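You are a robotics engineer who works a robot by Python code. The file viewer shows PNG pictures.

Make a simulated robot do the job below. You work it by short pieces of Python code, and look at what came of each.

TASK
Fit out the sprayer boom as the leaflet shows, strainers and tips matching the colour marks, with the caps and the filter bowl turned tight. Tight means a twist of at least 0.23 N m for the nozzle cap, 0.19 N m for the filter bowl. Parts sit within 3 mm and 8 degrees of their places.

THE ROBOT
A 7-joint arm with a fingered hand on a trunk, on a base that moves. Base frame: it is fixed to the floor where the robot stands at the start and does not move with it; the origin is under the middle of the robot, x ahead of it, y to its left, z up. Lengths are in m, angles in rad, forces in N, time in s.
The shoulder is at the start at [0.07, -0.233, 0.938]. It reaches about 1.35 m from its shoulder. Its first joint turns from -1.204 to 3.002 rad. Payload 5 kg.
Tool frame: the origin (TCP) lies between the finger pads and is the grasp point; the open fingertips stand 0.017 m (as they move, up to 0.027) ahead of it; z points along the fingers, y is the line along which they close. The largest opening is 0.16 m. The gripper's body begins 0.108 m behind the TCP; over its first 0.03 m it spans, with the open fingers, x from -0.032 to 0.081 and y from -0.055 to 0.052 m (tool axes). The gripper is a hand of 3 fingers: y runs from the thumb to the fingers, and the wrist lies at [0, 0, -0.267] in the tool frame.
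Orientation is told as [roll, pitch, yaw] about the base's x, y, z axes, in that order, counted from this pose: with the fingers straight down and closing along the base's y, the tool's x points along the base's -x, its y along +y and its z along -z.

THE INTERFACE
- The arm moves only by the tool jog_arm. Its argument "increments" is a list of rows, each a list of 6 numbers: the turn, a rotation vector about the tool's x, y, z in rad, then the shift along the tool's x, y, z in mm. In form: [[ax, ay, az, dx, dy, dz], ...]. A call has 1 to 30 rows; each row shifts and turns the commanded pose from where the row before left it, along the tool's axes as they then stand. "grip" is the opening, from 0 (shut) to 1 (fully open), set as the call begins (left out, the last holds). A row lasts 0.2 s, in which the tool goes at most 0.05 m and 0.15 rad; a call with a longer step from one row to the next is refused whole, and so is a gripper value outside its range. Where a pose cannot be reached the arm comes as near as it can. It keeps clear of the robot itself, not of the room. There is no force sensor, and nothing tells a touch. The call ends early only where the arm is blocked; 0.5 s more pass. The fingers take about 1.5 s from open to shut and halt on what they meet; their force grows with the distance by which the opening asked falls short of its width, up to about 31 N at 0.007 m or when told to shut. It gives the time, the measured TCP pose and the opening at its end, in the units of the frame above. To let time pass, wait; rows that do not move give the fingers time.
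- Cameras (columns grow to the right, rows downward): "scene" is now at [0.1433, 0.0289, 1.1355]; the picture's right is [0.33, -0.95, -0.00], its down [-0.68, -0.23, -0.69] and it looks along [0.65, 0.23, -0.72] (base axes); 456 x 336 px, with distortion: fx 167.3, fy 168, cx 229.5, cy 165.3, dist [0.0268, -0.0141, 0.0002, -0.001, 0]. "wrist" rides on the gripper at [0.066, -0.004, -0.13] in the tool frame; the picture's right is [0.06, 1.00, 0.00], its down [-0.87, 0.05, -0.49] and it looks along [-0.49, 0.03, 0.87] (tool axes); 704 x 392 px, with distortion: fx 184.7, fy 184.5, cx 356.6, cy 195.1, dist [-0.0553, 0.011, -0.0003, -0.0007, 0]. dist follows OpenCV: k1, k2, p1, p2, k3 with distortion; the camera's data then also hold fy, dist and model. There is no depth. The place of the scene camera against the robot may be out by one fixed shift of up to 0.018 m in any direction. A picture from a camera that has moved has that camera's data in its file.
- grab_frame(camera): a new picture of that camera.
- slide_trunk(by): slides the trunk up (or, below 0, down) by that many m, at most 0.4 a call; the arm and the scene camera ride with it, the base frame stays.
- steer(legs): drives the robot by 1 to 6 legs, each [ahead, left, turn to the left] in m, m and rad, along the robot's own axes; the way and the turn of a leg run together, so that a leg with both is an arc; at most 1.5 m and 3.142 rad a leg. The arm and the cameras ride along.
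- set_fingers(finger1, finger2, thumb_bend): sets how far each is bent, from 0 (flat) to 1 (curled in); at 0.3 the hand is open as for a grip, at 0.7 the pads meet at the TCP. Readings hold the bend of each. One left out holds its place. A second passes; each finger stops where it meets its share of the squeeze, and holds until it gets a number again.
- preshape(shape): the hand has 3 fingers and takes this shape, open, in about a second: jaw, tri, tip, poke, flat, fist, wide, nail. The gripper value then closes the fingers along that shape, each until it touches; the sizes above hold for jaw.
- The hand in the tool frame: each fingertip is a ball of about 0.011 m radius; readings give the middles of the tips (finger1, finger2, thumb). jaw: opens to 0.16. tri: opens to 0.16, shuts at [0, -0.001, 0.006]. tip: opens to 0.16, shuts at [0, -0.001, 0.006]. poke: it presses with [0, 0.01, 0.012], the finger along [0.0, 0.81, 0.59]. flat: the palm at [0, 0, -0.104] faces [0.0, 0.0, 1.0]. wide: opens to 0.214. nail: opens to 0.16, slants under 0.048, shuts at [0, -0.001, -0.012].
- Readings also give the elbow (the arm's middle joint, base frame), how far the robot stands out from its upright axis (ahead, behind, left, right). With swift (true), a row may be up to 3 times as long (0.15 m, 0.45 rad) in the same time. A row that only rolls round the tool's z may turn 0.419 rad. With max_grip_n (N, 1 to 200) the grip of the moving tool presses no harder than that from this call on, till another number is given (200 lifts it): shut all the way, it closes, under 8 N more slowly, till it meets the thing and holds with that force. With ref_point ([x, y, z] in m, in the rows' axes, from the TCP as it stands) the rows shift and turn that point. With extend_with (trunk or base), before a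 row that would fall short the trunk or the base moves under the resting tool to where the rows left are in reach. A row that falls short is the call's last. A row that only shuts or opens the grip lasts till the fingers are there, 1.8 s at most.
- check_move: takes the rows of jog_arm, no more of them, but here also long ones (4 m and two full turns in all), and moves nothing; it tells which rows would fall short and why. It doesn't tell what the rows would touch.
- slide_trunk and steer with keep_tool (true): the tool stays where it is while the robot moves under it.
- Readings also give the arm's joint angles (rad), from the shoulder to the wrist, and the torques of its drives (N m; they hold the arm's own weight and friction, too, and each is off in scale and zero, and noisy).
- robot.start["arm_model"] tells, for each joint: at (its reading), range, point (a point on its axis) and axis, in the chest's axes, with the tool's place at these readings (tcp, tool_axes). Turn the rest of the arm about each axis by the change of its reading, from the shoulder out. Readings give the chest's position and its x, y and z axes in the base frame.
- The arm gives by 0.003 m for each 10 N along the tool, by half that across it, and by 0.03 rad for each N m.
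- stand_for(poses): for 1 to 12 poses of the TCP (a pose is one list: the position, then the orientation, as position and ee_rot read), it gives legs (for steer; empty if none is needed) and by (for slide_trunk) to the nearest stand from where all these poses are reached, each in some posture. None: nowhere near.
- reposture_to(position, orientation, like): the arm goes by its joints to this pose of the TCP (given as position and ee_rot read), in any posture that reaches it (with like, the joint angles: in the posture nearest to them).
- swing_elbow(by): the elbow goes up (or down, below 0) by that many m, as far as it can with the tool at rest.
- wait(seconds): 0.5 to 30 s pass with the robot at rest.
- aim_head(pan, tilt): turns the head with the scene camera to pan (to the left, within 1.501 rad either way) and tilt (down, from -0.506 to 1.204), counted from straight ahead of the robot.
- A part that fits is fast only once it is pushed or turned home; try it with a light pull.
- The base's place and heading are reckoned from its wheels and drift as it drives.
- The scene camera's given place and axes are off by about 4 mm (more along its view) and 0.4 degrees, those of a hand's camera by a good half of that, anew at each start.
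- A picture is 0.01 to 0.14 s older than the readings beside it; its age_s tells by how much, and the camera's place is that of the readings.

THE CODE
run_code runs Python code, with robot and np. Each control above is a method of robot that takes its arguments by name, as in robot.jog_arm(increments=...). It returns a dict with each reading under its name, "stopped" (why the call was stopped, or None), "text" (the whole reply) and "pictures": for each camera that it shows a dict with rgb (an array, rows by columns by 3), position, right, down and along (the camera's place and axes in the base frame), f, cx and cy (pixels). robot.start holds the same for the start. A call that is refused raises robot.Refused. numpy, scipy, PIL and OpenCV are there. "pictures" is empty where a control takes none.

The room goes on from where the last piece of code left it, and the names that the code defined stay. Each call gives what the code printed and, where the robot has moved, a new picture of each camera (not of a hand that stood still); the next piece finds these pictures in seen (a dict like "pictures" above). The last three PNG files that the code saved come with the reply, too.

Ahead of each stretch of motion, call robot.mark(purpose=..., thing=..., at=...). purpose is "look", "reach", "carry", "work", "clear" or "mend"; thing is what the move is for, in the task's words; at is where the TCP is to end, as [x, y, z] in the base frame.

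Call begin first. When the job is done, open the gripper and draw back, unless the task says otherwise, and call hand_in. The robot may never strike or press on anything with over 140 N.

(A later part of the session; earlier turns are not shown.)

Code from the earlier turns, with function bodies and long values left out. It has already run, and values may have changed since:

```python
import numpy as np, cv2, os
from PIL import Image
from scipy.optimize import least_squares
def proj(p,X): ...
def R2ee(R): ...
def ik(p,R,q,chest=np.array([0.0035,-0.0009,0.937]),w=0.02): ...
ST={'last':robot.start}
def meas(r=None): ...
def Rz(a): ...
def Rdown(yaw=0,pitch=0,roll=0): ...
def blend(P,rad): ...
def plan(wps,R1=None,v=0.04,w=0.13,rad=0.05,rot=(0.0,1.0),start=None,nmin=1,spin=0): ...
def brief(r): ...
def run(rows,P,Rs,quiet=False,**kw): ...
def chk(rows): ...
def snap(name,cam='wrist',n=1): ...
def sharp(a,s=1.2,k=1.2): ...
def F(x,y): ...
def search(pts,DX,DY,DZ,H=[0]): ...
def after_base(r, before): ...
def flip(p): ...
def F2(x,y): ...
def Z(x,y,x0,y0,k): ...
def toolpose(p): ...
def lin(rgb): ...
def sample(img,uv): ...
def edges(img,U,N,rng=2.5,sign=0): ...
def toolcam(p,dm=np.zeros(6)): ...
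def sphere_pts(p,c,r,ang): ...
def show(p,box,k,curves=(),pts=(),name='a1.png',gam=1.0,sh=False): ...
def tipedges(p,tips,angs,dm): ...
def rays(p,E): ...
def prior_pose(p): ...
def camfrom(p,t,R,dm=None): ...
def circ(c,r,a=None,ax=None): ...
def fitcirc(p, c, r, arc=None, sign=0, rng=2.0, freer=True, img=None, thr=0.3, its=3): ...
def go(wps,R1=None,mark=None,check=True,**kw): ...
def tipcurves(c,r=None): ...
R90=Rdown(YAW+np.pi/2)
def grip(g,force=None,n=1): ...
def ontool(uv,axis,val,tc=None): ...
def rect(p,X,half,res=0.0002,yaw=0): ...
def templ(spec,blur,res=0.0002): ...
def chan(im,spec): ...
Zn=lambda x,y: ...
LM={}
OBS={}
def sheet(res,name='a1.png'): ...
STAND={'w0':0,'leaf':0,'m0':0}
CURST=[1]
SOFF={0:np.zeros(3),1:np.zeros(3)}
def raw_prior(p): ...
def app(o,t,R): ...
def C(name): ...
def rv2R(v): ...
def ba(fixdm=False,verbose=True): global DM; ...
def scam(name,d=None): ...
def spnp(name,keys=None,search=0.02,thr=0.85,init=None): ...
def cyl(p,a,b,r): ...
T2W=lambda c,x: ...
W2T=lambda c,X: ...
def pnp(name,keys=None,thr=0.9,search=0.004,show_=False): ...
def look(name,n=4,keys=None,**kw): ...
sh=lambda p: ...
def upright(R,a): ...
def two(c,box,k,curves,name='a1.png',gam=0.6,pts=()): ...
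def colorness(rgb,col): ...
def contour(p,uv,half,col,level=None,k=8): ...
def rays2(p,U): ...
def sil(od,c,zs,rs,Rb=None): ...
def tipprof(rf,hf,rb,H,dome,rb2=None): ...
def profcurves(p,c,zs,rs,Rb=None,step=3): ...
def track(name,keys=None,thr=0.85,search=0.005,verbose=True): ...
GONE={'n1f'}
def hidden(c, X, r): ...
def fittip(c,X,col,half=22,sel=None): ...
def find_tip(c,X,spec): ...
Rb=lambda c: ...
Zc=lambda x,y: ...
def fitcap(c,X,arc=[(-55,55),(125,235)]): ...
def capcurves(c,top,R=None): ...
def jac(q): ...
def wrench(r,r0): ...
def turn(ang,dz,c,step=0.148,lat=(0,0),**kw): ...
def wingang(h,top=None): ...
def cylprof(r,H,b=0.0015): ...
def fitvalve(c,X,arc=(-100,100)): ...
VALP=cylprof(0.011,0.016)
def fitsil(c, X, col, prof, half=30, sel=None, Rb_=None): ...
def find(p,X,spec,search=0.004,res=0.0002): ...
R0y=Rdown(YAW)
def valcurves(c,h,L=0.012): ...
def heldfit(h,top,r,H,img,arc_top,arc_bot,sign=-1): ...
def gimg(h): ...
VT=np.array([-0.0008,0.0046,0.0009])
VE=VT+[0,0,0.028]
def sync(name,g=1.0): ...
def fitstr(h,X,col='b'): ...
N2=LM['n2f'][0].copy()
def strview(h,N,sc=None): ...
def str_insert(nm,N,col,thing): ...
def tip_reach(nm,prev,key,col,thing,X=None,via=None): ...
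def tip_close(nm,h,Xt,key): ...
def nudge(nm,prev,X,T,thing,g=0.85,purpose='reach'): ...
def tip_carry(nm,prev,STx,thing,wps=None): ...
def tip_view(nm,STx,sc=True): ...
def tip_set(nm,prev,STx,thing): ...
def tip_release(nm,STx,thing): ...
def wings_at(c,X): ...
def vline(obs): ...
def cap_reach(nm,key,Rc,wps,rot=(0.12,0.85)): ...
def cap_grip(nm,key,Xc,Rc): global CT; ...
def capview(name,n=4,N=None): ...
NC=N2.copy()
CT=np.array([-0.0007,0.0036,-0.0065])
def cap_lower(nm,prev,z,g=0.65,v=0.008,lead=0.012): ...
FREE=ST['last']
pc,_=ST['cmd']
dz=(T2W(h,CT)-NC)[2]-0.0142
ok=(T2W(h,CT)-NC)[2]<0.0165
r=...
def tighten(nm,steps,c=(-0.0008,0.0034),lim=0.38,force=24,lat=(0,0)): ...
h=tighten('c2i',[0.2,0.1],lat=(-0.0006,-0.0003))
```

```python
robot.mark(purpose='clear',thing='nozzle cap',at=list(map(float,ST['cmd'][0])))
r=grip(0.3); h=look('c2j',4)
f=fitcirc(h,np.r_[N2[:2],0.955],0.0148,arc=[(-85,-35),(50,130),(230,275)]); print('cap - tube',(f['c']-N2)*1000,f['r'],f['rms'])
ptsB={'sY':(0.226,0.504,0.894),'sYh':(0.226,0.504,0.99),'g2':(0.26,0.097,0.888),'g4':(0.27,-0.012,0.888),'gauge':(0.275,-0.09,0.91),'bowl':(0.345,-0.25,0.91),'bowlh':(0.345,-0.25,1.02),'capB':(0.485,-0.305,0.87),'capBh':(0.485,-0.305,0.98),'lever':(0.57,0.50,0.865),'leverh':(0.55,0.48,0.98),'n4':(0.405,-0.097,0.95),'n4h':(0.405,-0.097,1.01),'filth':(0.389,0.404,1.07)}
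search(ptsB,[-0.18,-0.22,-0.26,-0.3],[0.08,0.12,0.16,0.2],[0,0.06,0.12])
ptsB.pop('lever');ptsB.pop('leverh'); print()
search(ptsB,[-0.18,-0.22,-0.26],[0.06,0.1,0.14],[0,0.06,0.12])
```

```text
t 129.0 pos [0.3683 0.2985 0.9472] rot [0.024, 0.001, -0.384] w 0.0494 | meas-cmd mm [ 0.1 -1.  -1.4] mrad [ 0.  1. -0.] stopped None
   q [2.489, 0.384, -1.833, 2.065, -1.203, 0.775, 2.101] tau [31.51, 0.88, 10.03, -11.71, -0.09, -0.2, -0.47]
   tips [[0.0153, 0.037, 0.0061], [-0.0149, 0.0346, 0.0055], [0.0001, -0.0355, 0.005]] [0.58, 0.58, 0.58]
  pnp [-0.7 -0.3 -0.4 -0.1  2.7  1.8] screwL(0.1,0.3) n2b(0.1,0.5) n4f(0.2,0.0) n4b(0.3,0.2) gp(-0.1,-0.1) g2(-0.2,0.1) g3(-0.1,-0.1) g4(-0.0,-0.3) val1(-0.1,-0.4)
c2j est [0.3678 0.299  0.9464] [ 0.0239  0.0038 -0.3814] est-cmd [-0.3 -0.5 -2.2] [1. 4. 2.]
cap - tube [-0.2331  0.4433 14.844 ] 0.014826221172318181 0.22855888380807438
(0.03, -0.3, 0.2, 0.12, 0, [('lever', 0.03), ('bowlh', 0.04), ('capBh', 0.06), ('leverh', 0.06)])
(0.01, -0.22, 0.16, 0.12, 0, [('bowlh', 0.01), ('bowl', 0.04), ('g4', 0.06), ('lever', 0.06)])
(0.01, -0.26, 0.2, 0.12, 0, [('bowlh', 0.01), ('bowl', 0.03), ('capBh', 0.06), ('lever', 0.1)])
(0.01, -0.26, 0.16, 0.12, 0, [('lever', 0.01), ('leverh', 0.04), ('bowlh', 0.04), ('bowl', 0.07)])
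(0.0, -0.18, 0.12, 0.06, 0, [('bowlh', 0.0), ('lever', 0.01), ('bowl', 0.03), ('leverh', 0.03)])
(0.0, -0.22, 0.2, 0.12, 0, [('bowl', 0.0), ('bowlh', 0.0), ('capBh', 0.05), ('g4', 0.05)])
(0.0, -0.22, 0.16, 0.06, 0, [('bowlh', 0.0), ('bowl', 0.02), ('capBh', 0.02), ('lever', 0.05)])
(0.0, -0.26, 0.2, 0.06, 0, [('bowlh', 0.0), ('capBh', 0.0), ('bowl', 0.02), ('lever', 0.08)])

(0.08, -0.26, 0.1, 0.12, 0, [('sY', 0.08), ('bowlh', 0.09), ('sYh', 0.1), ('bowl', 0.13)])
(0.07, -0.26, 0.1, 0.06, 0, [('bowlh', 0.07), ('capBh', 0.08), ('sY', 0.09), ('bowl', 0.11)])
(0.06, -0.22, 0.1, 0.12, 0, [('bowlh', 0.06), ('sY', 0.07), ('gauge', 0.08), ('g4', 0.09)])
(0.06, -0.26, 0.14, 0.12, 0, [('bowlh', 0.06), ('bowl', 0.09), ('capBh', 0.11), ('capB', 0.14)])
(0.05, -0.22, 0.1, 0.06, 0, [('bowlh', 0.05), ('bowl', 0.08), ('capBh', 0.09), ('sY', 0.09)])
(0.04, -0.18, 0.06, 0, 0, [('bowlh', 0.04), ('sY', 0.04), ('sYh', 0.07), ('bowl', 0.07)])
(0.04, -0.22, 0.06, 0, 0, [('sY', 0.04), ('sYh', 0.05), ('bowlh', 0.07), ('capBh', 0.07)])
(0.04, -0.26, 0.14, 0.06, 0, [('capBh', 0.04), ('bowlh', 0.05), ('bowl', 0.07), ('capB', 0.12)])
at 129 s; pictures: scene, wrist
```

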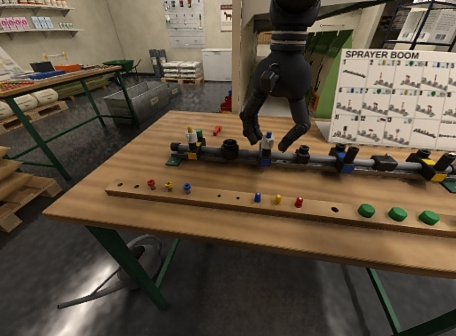

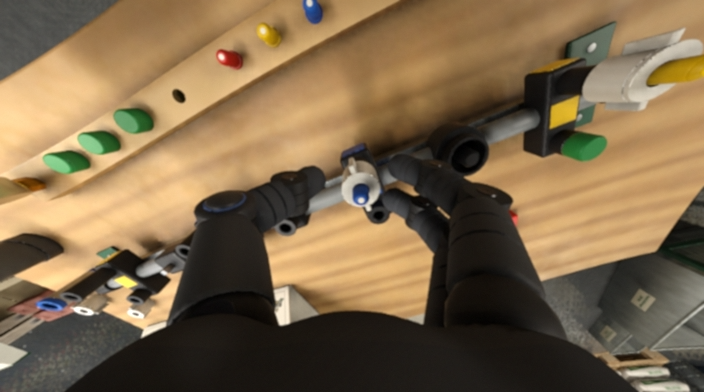

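```python
ba(verbose=False)
h=C('c2j')
robot.mark(purpose='reach',thing='green valve',at=[0.308,0.169,1.056])
r=robot.slide_trunk(by=0.11); ST['last']=r; brief(r); print(r['chest position'])
r=robot.steer(legs=[[-0.06,-0.13,0]]); ST['last']=r; print(r['robot x, y, heading'],r['stopped'])
r=robot.aim_head(pan=0.0,tilt=0.72); ST['last']=r
CURST[0]=2; SOFF[2]=np.zeros(3)
def relocate(name,n=4):
    # after a base move: wide search, then fit the stand's offset
    p=snap(name,n=n); STAND[name]=CURST[0]; st=CURST[0]
    out=track(name,thr=0.92,search=0.009); t0,R0_=raw_prior(p)
    ks=[k for k,_ in out]; X=np.array([LM[k][0] for k in ks]); U=np.array([OBS[(name,k)] for k in ks])
    g=lambda x:np.r_[((proj(camfrom(p,*app(x,t0,R0_)),X)-U)/0.5).ravel(),(x-SOFF[st])/[0.008,0.008,0.015]]
    so=least_squares(g,SOFF[st],loss='cauchy',x_scale=0.001); SOFF[st]=so.x; print('stand offset',so.x*1000)
    c=pnp(name); ST['cmd']=(c['t'].copy(),c['R'].copy()); print(c['t'],R2ee(c['R'])); return c
GONE.update(['n2f'])
h=relocate('b2')
```

```text
DM [-1.513   0.9366 -1.9485 -3.2074  0.0521 -1.983 ] sd [0.1669 0.1522 0.3276 0.4366 0.6204 0.7285] SOFF {0: array([-1.8,  1. , -0.2]), 1: array([0., 0., 0.])} rms px 0.1348127508217199
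t 130.9 pos [0.3676 0.2962 1.0571] rot [0.024, 0.001, -0.384] w 0.049 | meas-cmd mm [ -0.6  -3.3 108.5] mrad [ 0.  1. -0.] stopped None
   q [2.496, 0.382, -1.843, 2.066, -1.192, 0.778, 2.103] tau [31.16, 1.41, 10.52, -10.94, -0.12, -0.11, -0.41]
[-0.1748, 0.2808, 1.0472]
[-0.2434, 0.1573, -0.005] None
b2 screwL:0.98(-1.6,-2.1) n3f:0.99(-1.3,0.1) n3b:0.99(-1.5,-0.0) tB1:0.99(-0.4,-0.9) g2:0.99(-0.8,-0.8) g3:0.99(-0.7,-0.5) g4:0.99(-0.7,-0.2)
stand offset [ 0.8066  0.5211 -0.5496]
  pnp [-0.1 -0.   0.8  0.5 -0.2 -0. ] screwL(0.2,0.2) n3f(-0.1,0.1) n3b(-0.1,0.1) tB1(-0.1,-0.3) g2(0.2,-0.0) g3(0.1,-0.0) g4(-0.0,0.0)
[0.3071 0.1719 1.0566] [ 0.0248  0.0018 -0.3813]
at 134 s; pictures: scene, wrist
```

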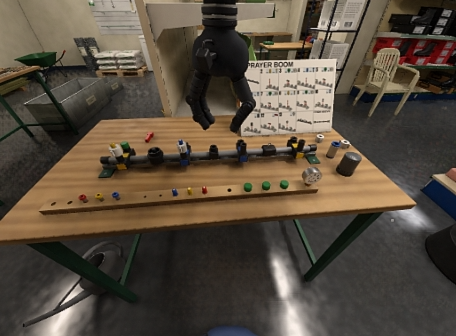

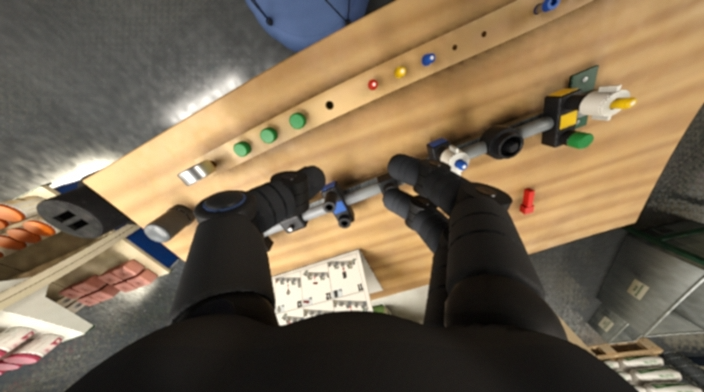

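```python
VALT=np.array([-0.0008,0.0047,0.0009])
def valve_pick(nm,key,wps,rot=(0,0.9)):
    global VT,VE
    X=LM[key][0]+[0,0,0.008]; tgt=X-R90@VALT+[0,0,0.028]
    r=go(wps+[tgt],R90,mark=('reach','green valve'),grip=0.2,v=0.04,w=0.145,rad=0.03,rot=rot)
    h=look(nm+'a',4); Xv,U,e=fitsil(h,X,'gr',VALP); print(Xv,e,X)
    sync(nm+'a',0.7); tgt=Xv-R90@VALT
    r=go([tgt+[0,0,0.012],tgt],R90,mark=('reach','green valve'),grip=0.17,v=0.012,rad=0.01)
    h=look(nm+'b',4); Xv2,U,e=fitsil(h,Xv,'gr',VALP); d=W2T(h,Xv2); print(Xv2,e,'in hand',d*1000)
    show(h,(325,150,395,220),10,profcurves(h,Xv2-[0,0,0.016],*VALP),gam=0.8)
    if np.abs(d-VALT)[:2].max()<0.0015 and abs(d[2]-VALT[2])<0.0016: return valve_close(nm,key,h,Xv2),Xv2
    print('NOT CLOSED'); return h,Xv2
def valve_close(nm,key,h,Xv2):
    global VT,VE
    a=show(h,(325,150,395,220),10,profcurves(h,Xv2-[0,0,0.016],*VALP),name=None,gam=0.8); d=W2T(h,Xv2)
    GONE.add(key); r=grip(0,15); h=look(nm+'c',4); VT=np.array([-0.0008,0.0046,d[2]]); VE=VT+[0,0,0.028]
    b=show(h,(325,150,395,220),10,profcurves(h,T2W(h,VT)-[0,0,0.016],*VALP),name=None,gam=0.8); Image.fromarray(np.hstack([a,b])).save('a1.png'); return h
h,Xv=valve_pick('v2','g2',[[0.265,0.105,0.98]])
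```

```text
t 138.6 pos [0.2595 0.0954 0.9161] rot [0.004, -0.003, 1.654] w 0.0318 | meas-cmd mm [-0.8 -1.6  0.5] mrad [ 3.  4. -2.] stopped None
   q [2.459, 0.468, -2.012, 2.349, -1.011, 0.553, 0.199] tau [29.99, -2.78, 9.53, -8.52, -0.19, -0.16, -0.47]
  pnp [-0.8 -0.2  0.8 -0.6 -0.4  2.5] n3f(0.0,0.2) n3b(0.0,0.1) g2(0.0,-0.2) g3(0.0,-0.0) g4(-0.0,-0.1)
v2a est [0.2595 0.0962 0.9168] [ 0.0034 -0.0015  1.6565] est-cmd [-0.8 -0.8  1.2] [1. 4. 1.]
[0.2556 0.0976 0.8867] 0.18864632292071448 [0.2556 0.0974 0.8867]
t 139.9 pos [0.26   0.0973 0.8879] rot [-0.004, -0.002, 1.656] w 0.0278 | meas-cmd mm [-0.3  0.1  0.3] mrad [ 2. -4.  0.] stopped None
   q [2.423, 0.452, -2.035, 2.367, -0.993, 0.487, 0.216] tau [29.87, -3.27, 9.17, -7.83, 0.07, -0.2, -0.45]
  pnp [-0.3 -1.  -0.  -0.   0.  -0.2] g2(-0.1,-0.0) g3(0.1,-0.0)
v2b est [0.2604 0.0973 0.8881] [-0.0031 -0.002   1.6552] est-cmd [0.1 0.1 0.5] [ 2. -3. -1.]
[0.2555 0.0974 0.8867] 0.2651596496300279 in hand [-0.4549  4.8567  1.3823]
t 141.2 pos [0.2601 0.0977 0.8874] rot [-0.002, -0.002, 1.656] w 0.0153 | meas-cmd mm [-0.2  0.5 -0.2] mrad [ 2. -2.  0.] stopped None
   q [2.421, 0.452, -2.035, 2.365, -0.993, 0.487, 0.216] tau [30.87, -2.86, 8.98, -7.97, -0.35, -0.53, -0.45]
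   tips [[0.0149, 0.0167, 0.0061], [-0.0147, 0.0183, 0.0061], [-0.0002, -0.017, 0.0042]] [0.67, 0.66, 0.67]
  pnp [-0.3 -1.  -0.  -0.   0.  -0.1] g3(0.0,-0.1)
v2c est [0.2604 0.0977 0.8876] [-0.0017 -0.0024  1.6553] est-cmd [0.1 0.5 0. ] [ 2. -1. -0.]
at 141 s; pictures: scene, wrist, a1.png
```

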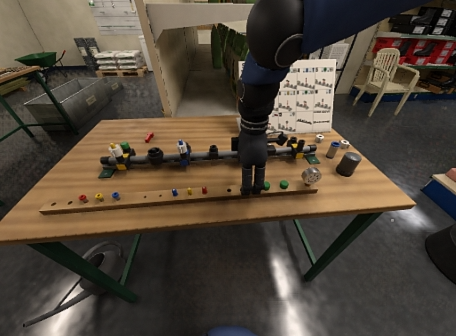

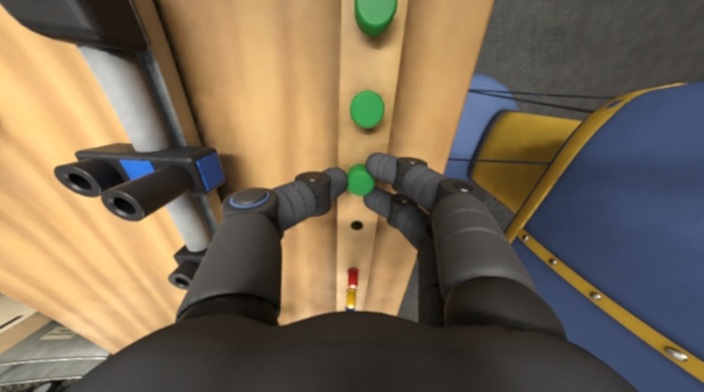

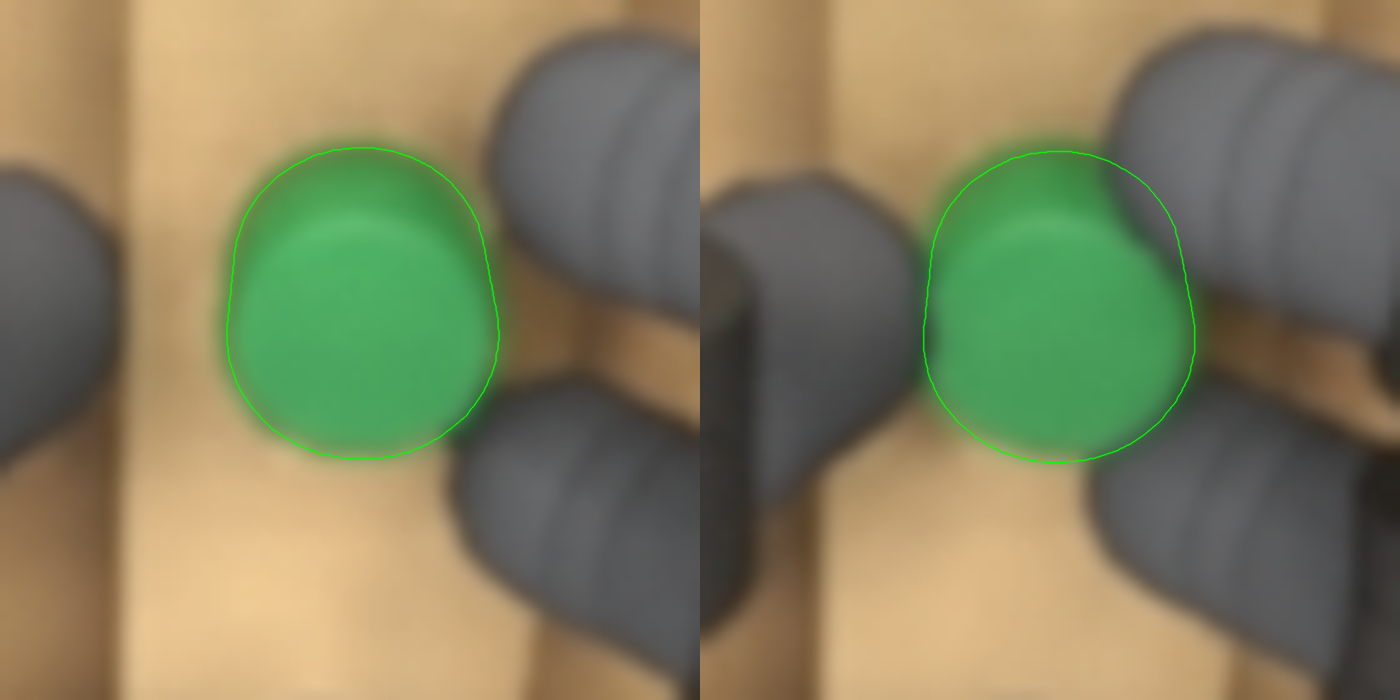

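```python
VT=np.array([-0.0004,0.0046,0.0012]); VE=VT+[0,0,0.028]
def valve_view(nm,B):
    h=look(nm,4); print('stem end - socket',(T2W(h,VE)-B)*1000,'head base',(T2W(h,VT+[0,0,0.016])-B)[2]*1000)
    two(h,(325,140,395,220),9,valcurves(h,h)[:1]+profcurves(h,B,*VALP)+[proj(h,circ(B,0.011))],gam=0.7); return h
def valve_carry(nm,prev,B,via):
    h=sync(prev,0.5); tgt=B+[0,0,0.005]-R0y@VE
    r=go([h['t']+[0,0,0.11],tgt+via,tgt+[0,0,0.04],tgt],R0y,mark=('carry','green valve'),v=0.035,w=0.145,rad=0.04,rot=(0.12,0.75))
    return valve_view(nm,B)
B2=LM['n2b'][0].copy(); GONE.add('n2b')
h=valve_carry('v2d','v2c',B2,[0,-0.04,0.068]); FREE=ST['last']
```

```text
t 145.4 pos [0.4242 0.3009 0.9498] rot [-0.006, -0.002, 0.082] w 0.0151 | meas-cmd mm [-1.9 -1.5 -0.3] mrad [-6. -2. -3.] stopped None
   q [2.297, 0.093, -1.941, 1.749, -1.152, 0.653, 1.571] tau [40.36, 10.93, 11.82, -9.8, -0.23, -0.09, -0.47]
  pnp [-0.7 -0.1  0.   0.5  0.2 -0.1] n3f(-0.2,-0.1) n3b(0.3,-0.0) gp(-0.2,0.0) lab3(0.3,0.0)
v2d est [0.4243 0.3018 0.9507] [-0.0058 -0.0022  0.0825] est-cmd [-1.8 -0.5  0.5] [-6. -3. -3.]
stem end - socket [-1.6976 -0.6862  5.4898] head base 17.48954510113787
at 145 s; pictures: scene, wrist, a1.png
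```

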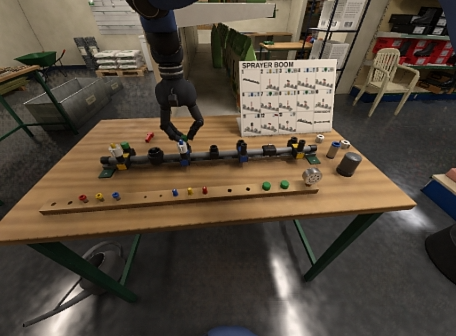

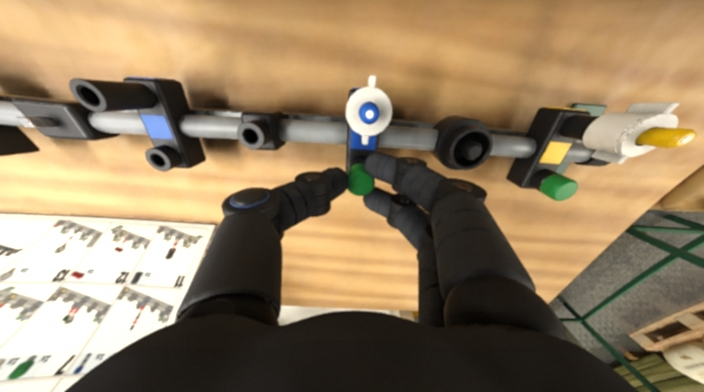

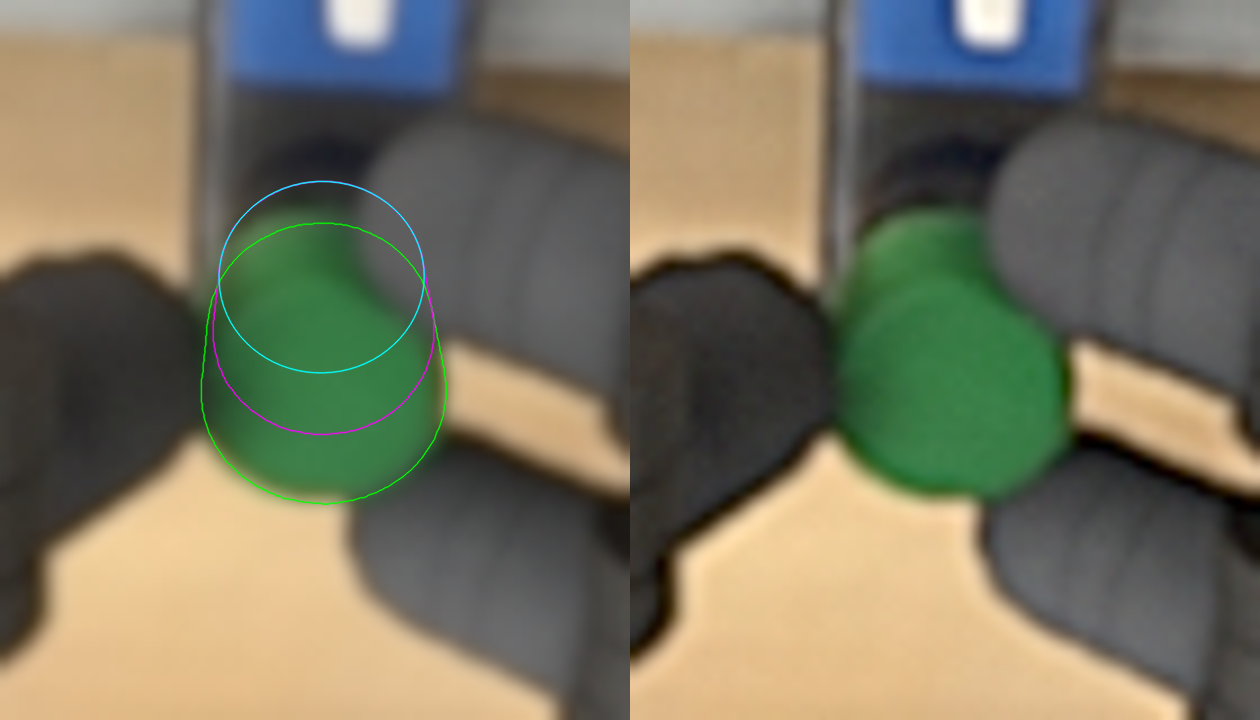

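```python
def valve_enter(nm,prev,B,g=0.7):
    h=sync(prev,g); tgt=B+[0,0,-0.0055]-R0y@VE
    r=go([tgt+[0,0,0.0075],tgt],R0y,mark=('work','green valve'),v=0.003,rad=0.001,rot=(0,0.3)); w=wrench(r,FREE)
    h=valve_view(nm,B); return h,w
def valve_press(nm,B,h):
    pc,_=ST['cmd']; gap=(T2W(h,VT+[0,0,0.016])-B)
    r=go([pc+[-0.4*gap[0],-0.4*gap[1],-gap[2]-0.0065]],mark=('work','green valve'),v=0.003,grip=0,max_grip_n=25); w=wrench(r,FREE)
    return valve_view(nm,B),w
h,w=valve_enter('v2e','v2d',B2)
if abs(w[2])<4 and (T2W(h,VE)-B2)[2]<-0.0035: h,w=valve_press('v2f',B2,h)
```

```text
t 146.6 pos [0.4284 0.3028 0.9396] rot [0.001, 0.001, 0.089] w 0.015 | meas-cmd mm [ 2.3  0.4 -0. ] mrad [1. 1. 4.] stopped None
   q [2.279, 0.096, -1.943, 1.751, -1.143, 0.639, 1.567] tau [38.64, 10.01, 10.1, -8.51, -0.47, -0.2, -0.41]
   push N [ 0.  -0.6 -4. ] twist(cw) 0.06
  pnp [-2.1 -0.8  1.3  0.2  0.3 -0.4] n3f(-0.2,-0.1) n3b(0.3,-0.0) gp(-0.3,0.1) lab3(0.4,0.0)
v2e est [0.4261 0.3028 0.941 ] [0.0031 0.0009 0.0883] est-cmd [0.  0.5 1.3] [3. 1. 3.]
stem end - socket [-0.0189  0.5514 -4.1578] head base 7.842163396956869
t 148.2 pos [0.4264 0.3025 0.9313] rot [0.007, -0.002, 0.087] w 0.0151 | meas-cmd mm [0.3 0.3 6. ] mrad [ 7. -1.  2.] stopped None
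   q [2.265, 0.098, -1.943, 1.758, -1.14, 0.62, 1.574] tau [31.53, 7.7, 5.51, -5.38, -0.7, -0.72, -0.39]
   push N [  1.3  -1.  -16.4] twist(cw) 0.08
  pnp [-1.  -0.3  0.7  0.1  0.4 -0.7] n3f(-0.2,-0.1) n3b(0.4,-0.0) gp(-0.2,-0.1) val1(-0.0,0.1) lab3(0.6,0.1)
v2f est [0.4266 0.3028 0.9321] [ 0.0058 -0.0016  0.0858] est-cmd [0.6 0.7 6.8] [ 6. -1.  1.]
stem end - socket [  0.6012   0.6517 -12.9964] head base -0.9966262730408681
at 148 s; pictures: scene, wrist, a1.png
```

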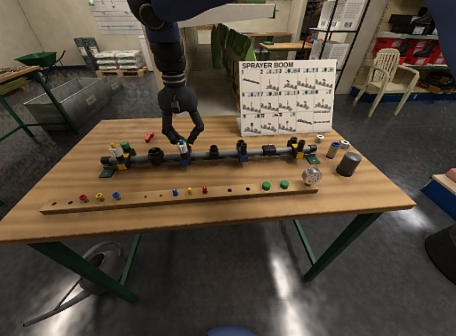

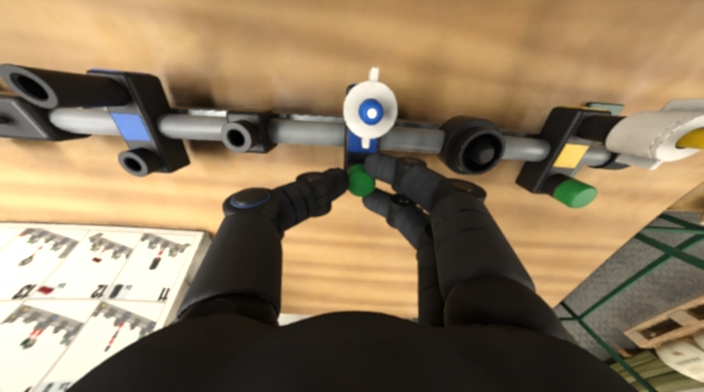

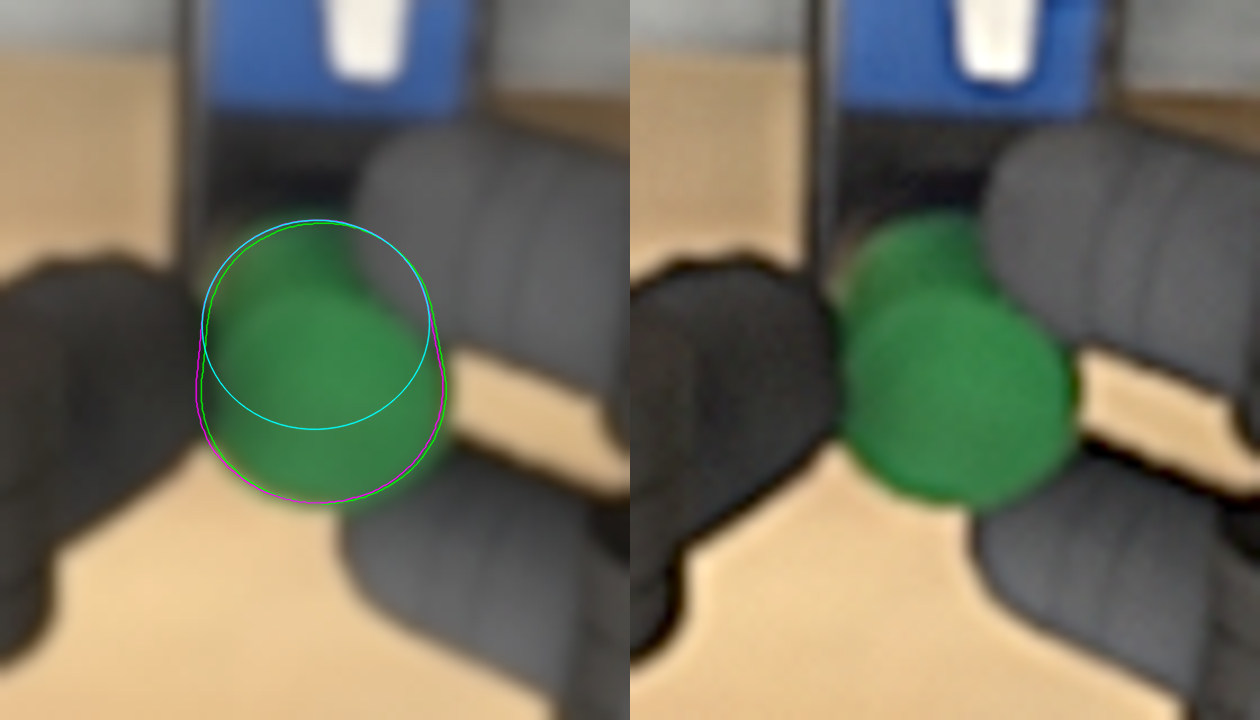

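```python
def valve_try(nm,B,h):
    pc,_=ST['cmd']; up_=(h['t']-pc)[2]+0.0028
    r=go([pc+[0,0,up_]],mark=('work','green valve'),v=0.004); w=wrench(r,FREE); h=valve_view(nm+'g',B)
    gap=(T2W(h,VT+[0,0,0.016])-B)[2]
    if w[2]>2 and gap<0.0015:
        robot.mark(purpose='clear',thing='green valve',at=list(map(float,ST['cmd'][0])))
        r=grip(0.17); h=look(nm+'h',4); Xs,U,e=fitsil(h,B+[0,0,0.016],'gr',VALP); print('valve - socket',(Xs-B)*1000,e)
        two(h,(325,140,395,220),9,profcurves(h,B,*VALP),gam=0.7,name='a2.png')
    else: print('NOT RELEASED')
    return h
h=valve_try('v2',B2,h)
```

```text
t 149.1 pos [0.4262 0.3025 0.933 ] rot [0.003, 0.0, 0.087] w 0.0151 | meas-cmd mm [ 0.1  0.3 -1.9] mrad [3. 0. 2.] stopped None
   q [2.269, 0.096, -1.939, 1.758, -1.143, 0.625, 1.573] tau [43.14, 11.15, 11.56, -10.19, -0.39, -0.55, -0.4]
   push N [ 0.7 -0.2  1. ] twist(cw) 0.07
  pnp [-0.  -0.4 -0.   0.   0.2 -1.7] n3f(-0.2,-0.1) n3b(0.4,0.0) gp(-0.1,-0.0) val1(-0.1,0.1) lab3(0.6,0.1)
v2g est [0.4265 0.3029 0.933 ] [0.0035 0.0003 0.0857] est-cmd [ 0.4  0.8 -1.9] [3. 1. 1.]
stem end - socket [  0.3903   0.652  -12.1502] head base -0.1503175150945335
NOT RELEASED
at 149 s; pictures: scene, wrist, a1.png
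```

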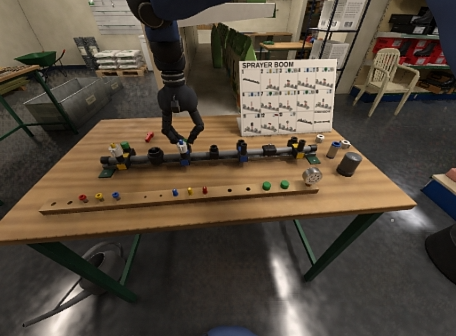

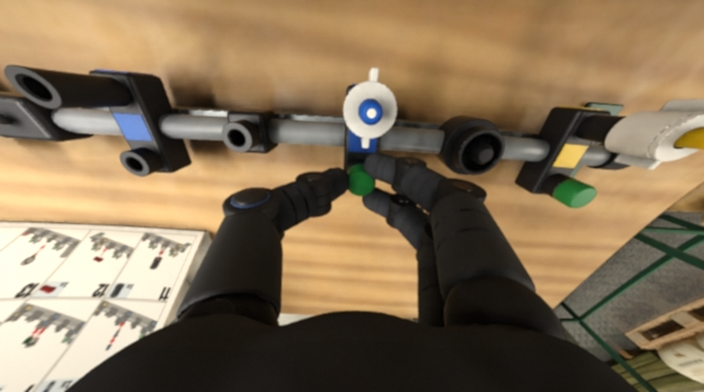

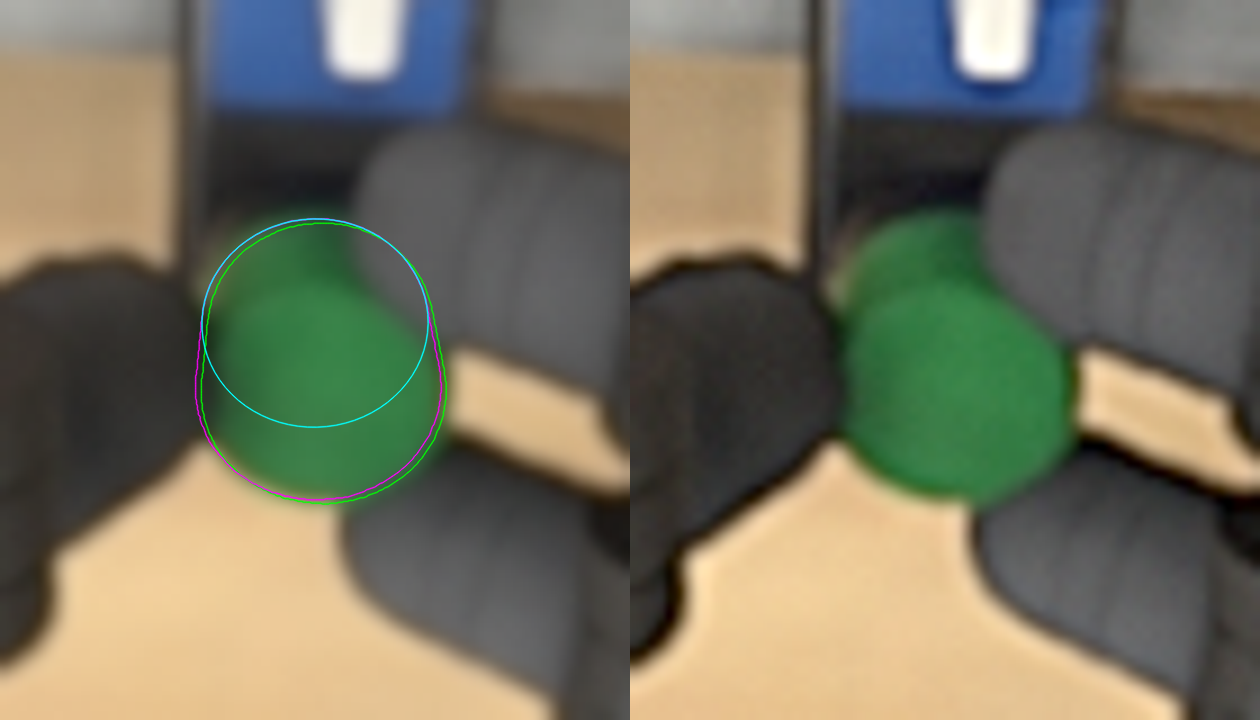

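```python
robot.mark(purpose='clear',thing='green valve',at=list(map(float,ST['cmd'][0])))
r=grip(0.17); h=look('v2h',4); Xs,U,e=fitsil(h,B2+[0,0,0.016],'gr',VALP); print('valve - socket',(Xs-B2)*1000,e)
two(h,(325,140,395,220),9,profcurves(h,B2,*VALP),gam=0.7,name='a2.png')
GONE.add('lab2'); LM['val2']=[B2+[0,0,0.008],('valve',0,0.013)]
STRT=np.array([-0.0005,0.0060,0.0018])
def str_pick(nm,key,col,thing,wps,rot=(0.22,0.92)):
    tgt=LM[key][0]-R90@STRT+[0,0,0.022]
    r=go(wps+[tgt],R90,mark=('reach',thing),grip=0.15,v=0.04,w=0.145,rad=0.04,rot=rot)
    h=look(nm+'a',4); f=fitstr(h,LM[key][0],col); print(f['c'],f['r'],f['rms'],LM[key][0])
    sync(nm+'a',0.7); Xs=f['c'].copy(); tgt=Xs-R90@STRT
    r=go([tgt+[0,0,0.01],tgt],R90,mark=('reach',thing),grip=0.11,v=0.01,rad=0.008)
    h=look(nm+'b',4); f=fitstr(h,Xs,col); d=W2T(h,f['c']); print('in hand',d*1000)
    show(h,(335,150,390,215),11,[proj(h,circ(f['c'],0.0075))],name='a1.png',gam=0.7)
    if np.abs(d-STRT)[:2].max()<0.0009 and abs(d[2]-STRT[2])<0.0015: return str_close(nm,key,h,f['c']),f['c']
    print('NOT CLOSED'); return h,f['c']
def str_close(nm,key,h,X):
    a=show(h,(335,150,390,215),11,name=None,gam=0.7)
    GONE.add(key); r=grip(0,6); h=look(nm+'c',6)
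    b=show(h,(335,150,390,215),11,[proj(h,circ(X,0.0075))],name=None,gam=0.7); Image.fromarray(np.hstack([a,b])).save('a1.png'); return h
h=sync('v2h',0.7)
h,Xs=str_pick('s3','sB1','b','blue strainer',[h['t']+[0,0,0.085],LM['sB1'][0]+[0.035,-0.025,0.115]])
```

```text
t 150.4 pos [0.427  0.3033 0.9352] rot [0.001, 0.0, 0.089] w 0.0272 | meas-cmd mm [0.9 1.1 0.3] mrad [1. 0. 4.] stopped None
   q [2.269, 0.096, -1.939, 1.756, -1.145, 0.627, 1.571] tau [40.5, 9.63, 11.65, -9.27, -0.1, -0.17, -0.42]
   tips [[0.015, 0.0252, 0.0055], [-0.0144, 0.0257, 0.0061], [-0.0005, -0.0247, 0.0046]] [0.63, 0.63, 0.64]
  pnp [-0.9 -1.4 -0.5  0.1  0.3 -1.7] n3f(-0.2,-0.1) n3b(0.3,-0.0) gp(-0.2,-0.1) val1(-0.1,0.1) lab3(0.6,0.0)
v2h est [0.4264 0.3028 0.934 ] [0.0021 0.0005 0.0863] est-cmd [ 0.4  0.6 -0.9] [2. 1. 1.]
valve - socket [ 0.0457  0.3248 16.    ] 0.7554074559943513
t 154.6 pos [0.2303 0.4626 0.916 ] rot [0.001, 0.003, 1.654] w 0.0246 | meas-cmd mm [-0.2 -0.2 -0.1] mrad [-3.  1. -2.] stopped None
   q [2.431, -0.173, -1.848, 1.881, -0.857, 0.667, 0.52] tau [29.8, 22.06, 8.79, -10.45, -0.1, -0.21, -0.4]
  pnp [-1.9 -1.3  0.4 -0.2 -0.6  0.1] sR(0.2,-0.7) sY1(0.4,-0.0) sB1(-0.1,0.3) val1(-0.1,0.0)
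s3a est [0.2292 0.4628 0.9159] [0.0004 0.0035 1.6531] est-cmd [-1.2 -0.  -0.2] [-3.  0. -3.]
[0.2243 0.4633 0.8923] 0.007237700818419427 0.1055553029052903 [0.2244 0.4628 0.8923]
t 155.8 pos [0.2313 0.4639 0.8938] rot [0.001, 0.001, 1.662] w 0.0182 | meas-cmd mm [ 1.   0.5 -0.3] mrad [-1.  1.  6.] stopped None
   q [2.41, -0.188, -1.871, 1.888, -0.836, 0.634, 0.524] tau [31.22, 22.63, 9.24, -10.02, -0.28, -0.22, -0.39]
  pnp [-0.3 -1.  -0.3 -0.2 -0.1 -0.5] sR(0.1,-0.4) sY1(0.1,0.0) sB1(-0.0,0.2) val1(-0.1,-0.1)
s3b est [0.2313 0.464  0.8928] [0.0025 0.0024 1.6615] est-cmd [ 1.   0.6 -1.3] [-3.  2.  6.]
in hand [0.147  7.2682 0.5046]
NOT CLOSED
at 156 s; pictures: scene, wrist, a2.png, a1.png
```

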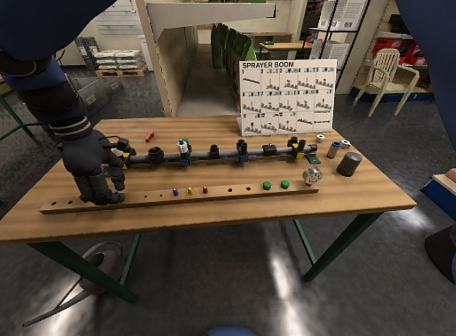

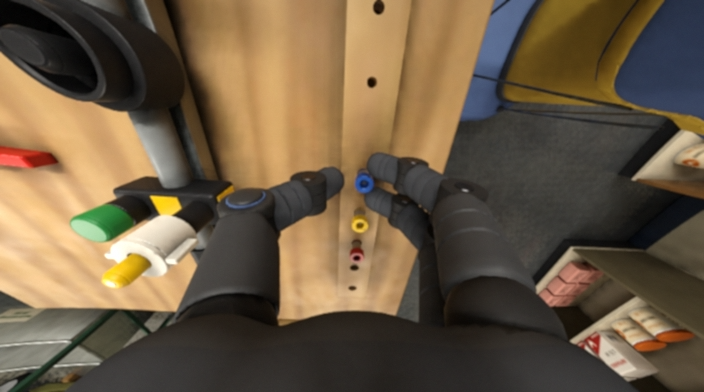

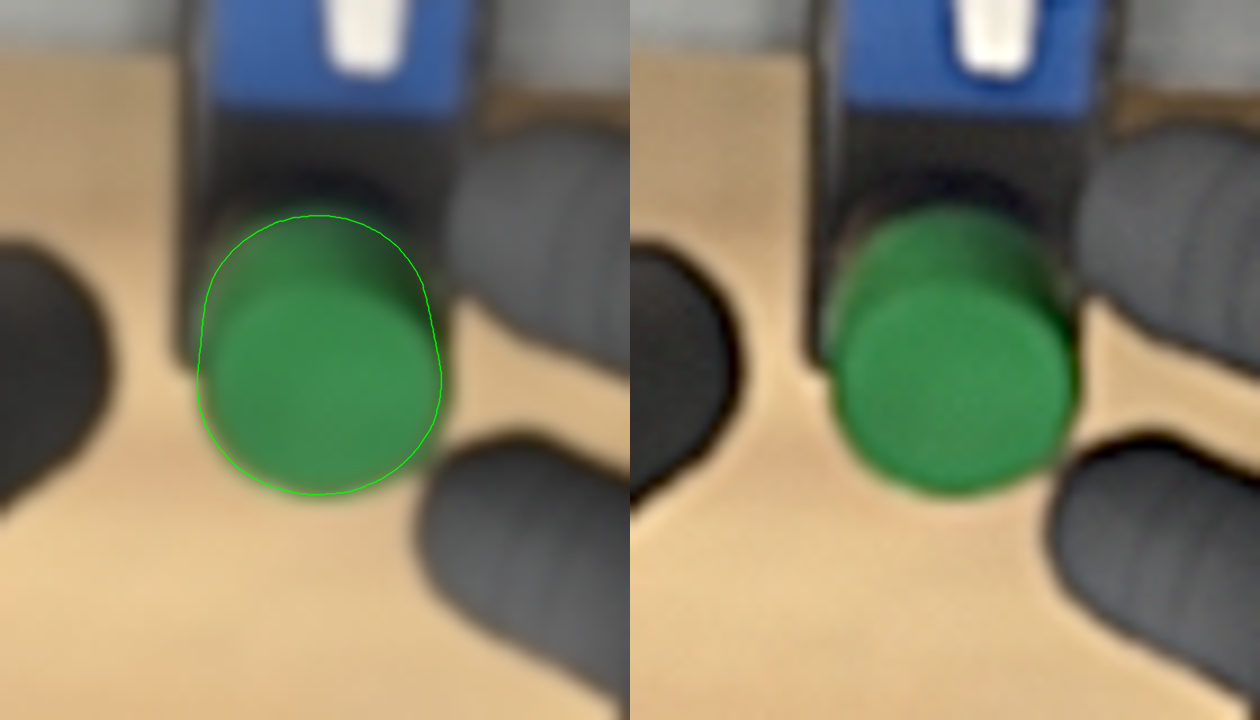

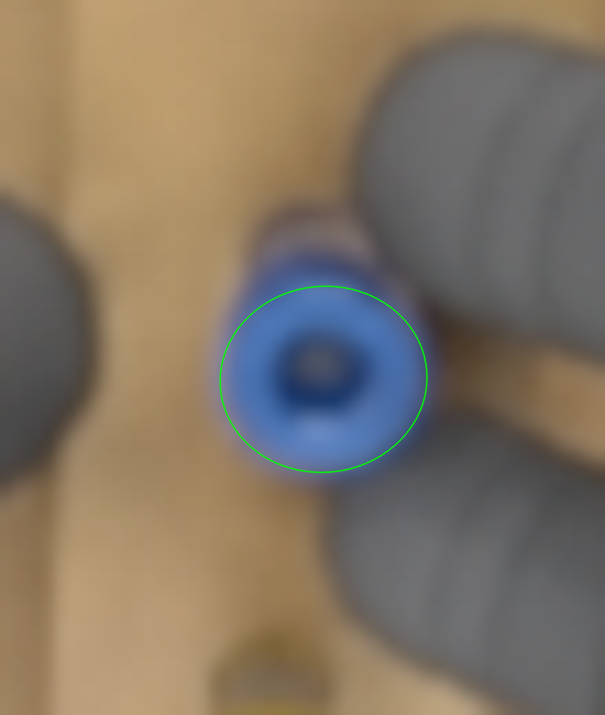

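```python
import inspect
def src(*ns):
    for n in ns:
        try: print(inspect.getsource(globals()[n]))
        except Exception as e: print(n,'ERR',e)
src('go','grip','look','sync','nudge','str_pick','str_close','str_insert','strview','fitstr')
```

```text
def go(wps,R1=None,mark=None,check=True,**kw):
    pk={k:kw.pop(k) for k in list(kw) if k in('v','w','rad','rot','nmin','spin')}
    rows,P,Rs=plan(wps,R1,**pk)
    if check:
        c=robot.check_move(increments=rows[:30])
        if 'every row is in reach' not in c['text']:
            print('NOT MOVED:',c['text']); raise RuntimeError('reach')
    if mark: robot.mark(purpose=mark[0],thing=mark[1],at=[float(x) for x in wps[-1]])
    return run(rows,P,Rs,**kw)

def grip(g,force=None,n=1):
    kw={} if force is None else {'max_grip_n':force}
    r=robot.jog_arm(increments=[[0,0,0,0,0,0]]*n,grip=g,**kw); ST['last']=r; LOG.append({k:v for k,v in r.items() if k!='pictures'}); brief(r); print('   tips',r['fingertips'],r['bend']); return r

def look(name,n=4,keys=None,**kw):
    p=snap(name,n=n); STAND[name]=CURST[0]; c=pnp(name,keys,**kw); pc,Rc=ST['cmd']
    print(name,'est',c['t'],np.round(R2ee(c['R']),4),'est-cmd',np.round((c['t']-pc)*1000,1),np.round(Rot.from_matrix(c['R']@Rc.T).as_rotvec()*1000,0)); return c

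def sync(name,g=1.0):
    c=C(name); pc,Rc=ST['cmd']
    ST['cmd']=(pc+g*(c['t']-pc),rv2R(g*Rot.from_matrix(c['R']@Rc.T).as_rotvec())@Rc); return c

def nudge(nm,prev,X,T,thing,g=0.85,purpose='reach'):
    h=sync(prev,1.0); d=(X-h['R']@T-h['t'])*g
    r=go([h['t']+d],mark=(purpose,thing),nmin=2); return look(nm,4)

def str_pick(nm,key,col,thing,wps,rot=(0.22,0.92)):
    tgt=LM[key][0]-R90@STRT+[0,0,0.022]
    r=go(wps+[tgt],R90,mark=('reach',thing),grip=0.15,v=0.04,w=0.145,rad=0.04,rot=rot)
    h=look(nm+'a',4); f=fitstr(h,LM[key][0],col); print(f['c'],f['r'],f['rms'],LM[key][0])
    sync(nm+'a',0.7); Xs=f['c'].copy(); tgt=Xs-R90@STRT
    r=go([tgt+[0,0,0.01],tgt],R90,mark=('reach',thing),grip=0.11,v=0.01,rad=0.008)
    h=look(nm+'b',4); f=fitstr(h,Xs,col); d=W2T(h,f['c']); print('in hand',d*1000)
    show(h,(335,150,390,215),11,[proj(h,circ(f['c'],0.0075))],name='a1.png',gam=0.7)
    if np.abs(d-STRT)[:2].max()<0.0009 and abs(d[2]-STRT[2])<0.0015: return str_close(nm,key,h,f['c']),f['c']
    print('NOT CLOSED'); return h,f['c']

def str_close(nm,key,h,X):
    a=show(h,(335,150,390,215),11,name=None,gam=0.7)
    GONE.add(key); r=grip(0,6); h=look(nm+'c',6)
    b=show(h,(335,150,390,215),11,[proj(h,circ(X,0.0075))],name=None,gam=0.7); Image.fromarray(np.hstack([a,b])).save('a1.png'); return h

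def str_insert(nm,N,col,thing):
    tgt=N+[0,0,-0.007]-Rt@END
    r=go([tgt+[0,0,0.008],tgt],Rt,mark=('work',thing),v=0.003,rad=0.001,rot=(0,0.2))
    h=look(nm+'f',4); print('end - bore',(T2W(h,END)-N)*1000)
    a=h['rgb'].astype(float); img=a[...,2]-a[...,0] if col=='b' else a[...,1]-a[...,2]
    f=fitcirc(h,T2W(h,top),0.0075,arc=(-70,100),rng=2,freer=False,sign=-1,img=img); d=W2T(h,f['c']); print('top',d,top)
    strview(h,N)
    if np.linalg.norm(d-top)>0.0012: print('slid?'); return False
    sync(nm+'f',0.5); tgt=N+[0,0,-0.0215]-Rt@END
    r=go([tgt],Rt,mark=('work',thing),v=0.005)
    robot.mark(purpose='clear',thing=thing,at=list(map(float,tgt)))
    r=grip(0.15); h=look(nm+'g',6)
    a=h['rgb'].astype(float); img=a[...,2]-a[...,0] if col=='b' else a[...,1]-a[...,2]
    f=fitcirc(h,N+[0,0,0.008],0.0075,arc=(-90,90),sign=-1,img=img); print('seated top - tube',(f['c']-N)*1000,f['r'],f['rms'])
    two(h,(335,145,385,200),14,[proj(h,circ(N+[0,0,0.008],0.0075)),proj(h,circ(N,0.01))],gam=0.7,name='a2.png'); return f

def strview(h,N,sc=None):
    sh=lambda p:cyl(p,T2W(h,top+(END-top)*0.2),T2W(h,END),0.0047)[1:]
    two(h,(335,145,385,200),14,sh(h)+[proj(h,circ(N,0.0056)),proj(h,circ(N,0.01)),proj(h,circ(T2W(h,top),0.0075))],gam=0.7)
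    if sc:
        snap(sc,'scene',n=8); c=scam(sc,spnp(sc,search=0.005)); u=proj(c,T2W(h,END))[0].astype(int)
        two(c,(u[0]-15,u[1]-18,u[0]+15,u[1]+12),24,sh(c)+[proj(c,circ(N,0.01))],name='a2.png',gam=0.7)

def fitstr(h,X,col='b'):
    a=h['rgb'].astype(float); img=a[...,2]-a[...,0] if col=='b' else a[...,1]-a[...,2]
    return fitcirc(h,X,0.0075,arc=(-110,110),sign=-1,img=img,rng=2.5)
at 156 s; pictures: none, as the robot has not moved
```

```python
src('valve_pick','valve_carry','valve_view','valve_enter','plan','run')
h=nudge('s3n','s3b',Xs,STRT,'blue strainer')
f=fitstr(h,Xs,'b'); d=W2T(h,f['c']); print('in hand',d*1000,'wanted',STRT*1000)
show(h,(335,150,390,215),11,[proj(h,circ(f['c'],0.0075))],name='a1.png',gam=0.7)
```

```text
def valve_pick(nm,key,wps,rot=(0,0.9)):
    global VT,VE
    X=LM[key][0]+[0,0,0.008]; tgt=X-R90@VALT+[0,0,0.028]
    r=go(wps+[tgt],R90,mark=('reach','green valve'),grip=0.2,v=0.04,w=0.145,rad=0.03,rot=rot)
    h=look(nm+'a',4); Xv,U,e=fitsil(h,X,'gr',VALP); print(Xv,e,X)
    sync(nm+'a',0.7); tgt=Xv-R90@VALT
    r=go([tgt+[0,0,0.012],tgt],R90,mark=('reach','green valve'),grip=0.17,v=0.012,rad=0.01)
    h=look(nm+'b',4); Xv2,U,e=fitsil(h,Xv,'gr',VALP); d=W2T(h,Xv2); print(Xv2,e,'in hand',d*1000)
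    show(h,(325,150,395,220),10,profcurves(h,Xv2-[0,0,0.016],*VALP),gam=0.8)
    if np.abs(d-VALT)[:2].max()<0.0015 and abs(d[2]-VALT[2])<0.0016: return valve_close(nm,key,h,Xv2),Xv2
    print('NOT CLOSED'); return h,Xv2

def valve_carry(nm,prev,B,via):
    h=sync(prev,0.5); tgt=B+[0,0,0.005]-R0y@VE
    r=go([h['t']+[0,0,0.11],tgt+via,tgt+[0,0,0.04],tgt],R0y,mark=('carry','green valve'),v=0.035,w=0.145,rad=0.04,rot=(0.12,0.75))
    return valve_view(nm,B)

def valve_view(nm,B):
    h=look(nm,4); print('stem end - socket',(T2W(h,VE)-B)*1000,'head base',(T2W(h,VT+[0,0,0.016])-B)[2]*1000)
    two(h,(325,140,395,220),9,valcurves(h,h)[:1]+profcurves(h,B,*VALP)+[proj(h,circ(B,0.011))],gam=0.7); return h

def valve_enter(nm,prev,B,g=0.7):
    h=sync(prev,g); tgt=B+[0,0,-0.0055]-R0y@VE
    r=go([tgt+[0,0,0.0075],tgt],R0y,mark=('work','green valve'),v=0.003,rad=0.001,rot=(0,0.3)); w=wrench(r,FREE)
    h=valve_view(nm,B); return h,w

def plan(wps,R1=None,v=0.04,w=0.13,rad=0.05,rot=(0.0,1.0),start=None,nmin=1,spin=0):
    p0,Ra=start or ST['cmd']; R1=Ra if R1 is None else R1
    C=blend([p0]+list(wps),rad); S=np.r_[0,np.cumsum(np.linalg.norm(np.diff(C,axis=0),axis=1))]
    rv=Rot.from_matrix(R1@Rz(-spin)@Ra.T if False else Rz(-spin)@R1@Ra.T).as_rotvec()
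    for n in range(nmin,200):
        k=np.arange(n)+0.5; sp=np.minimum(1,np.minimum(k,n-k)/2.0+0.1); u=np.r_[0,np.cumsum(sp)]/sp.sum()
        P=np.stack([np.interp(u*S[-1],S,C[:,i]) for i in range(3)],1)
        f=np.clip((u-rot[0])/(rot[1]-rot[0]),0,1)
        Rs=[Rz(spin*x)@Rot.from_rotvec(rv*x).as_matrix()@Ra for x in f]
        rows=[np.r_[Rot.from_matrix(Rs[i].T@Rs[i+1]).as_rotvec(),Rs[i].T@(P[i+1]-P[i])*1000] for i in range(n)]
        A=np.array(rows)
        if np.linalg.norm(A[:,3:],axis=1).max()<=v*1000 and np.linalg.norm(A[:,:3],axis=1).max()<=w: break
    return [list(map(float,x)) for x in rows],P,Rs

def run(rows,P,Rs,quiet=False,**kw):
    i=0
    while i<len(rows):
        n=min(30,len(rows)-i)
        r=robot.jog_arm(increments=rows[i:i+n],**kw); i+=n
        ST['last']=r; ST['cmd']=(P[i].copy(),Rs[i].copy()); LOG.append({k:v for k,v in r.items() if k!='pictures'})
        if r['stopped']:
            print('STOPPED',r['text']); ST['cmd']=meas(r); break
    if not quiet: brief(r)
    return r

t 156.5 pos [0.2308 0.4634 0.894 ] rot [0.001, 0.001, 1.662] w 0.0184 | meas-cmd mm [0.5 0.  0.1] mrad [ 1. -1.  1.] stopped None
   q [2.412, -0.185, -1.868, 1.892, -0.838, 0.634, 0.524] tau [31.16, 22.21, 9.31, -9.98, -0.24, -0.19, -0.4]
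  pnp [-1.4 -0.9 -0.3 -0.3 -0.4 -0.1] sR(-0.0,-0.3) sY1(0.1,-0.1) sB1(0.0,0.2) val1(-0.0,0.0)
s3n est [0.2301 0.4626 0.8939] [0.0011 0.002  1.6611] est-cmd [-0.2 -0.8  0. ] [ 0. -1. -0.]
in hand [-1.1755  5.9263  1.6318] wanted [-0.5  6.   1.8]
at 157 s; pictures: scene, wrist, a1.png
```

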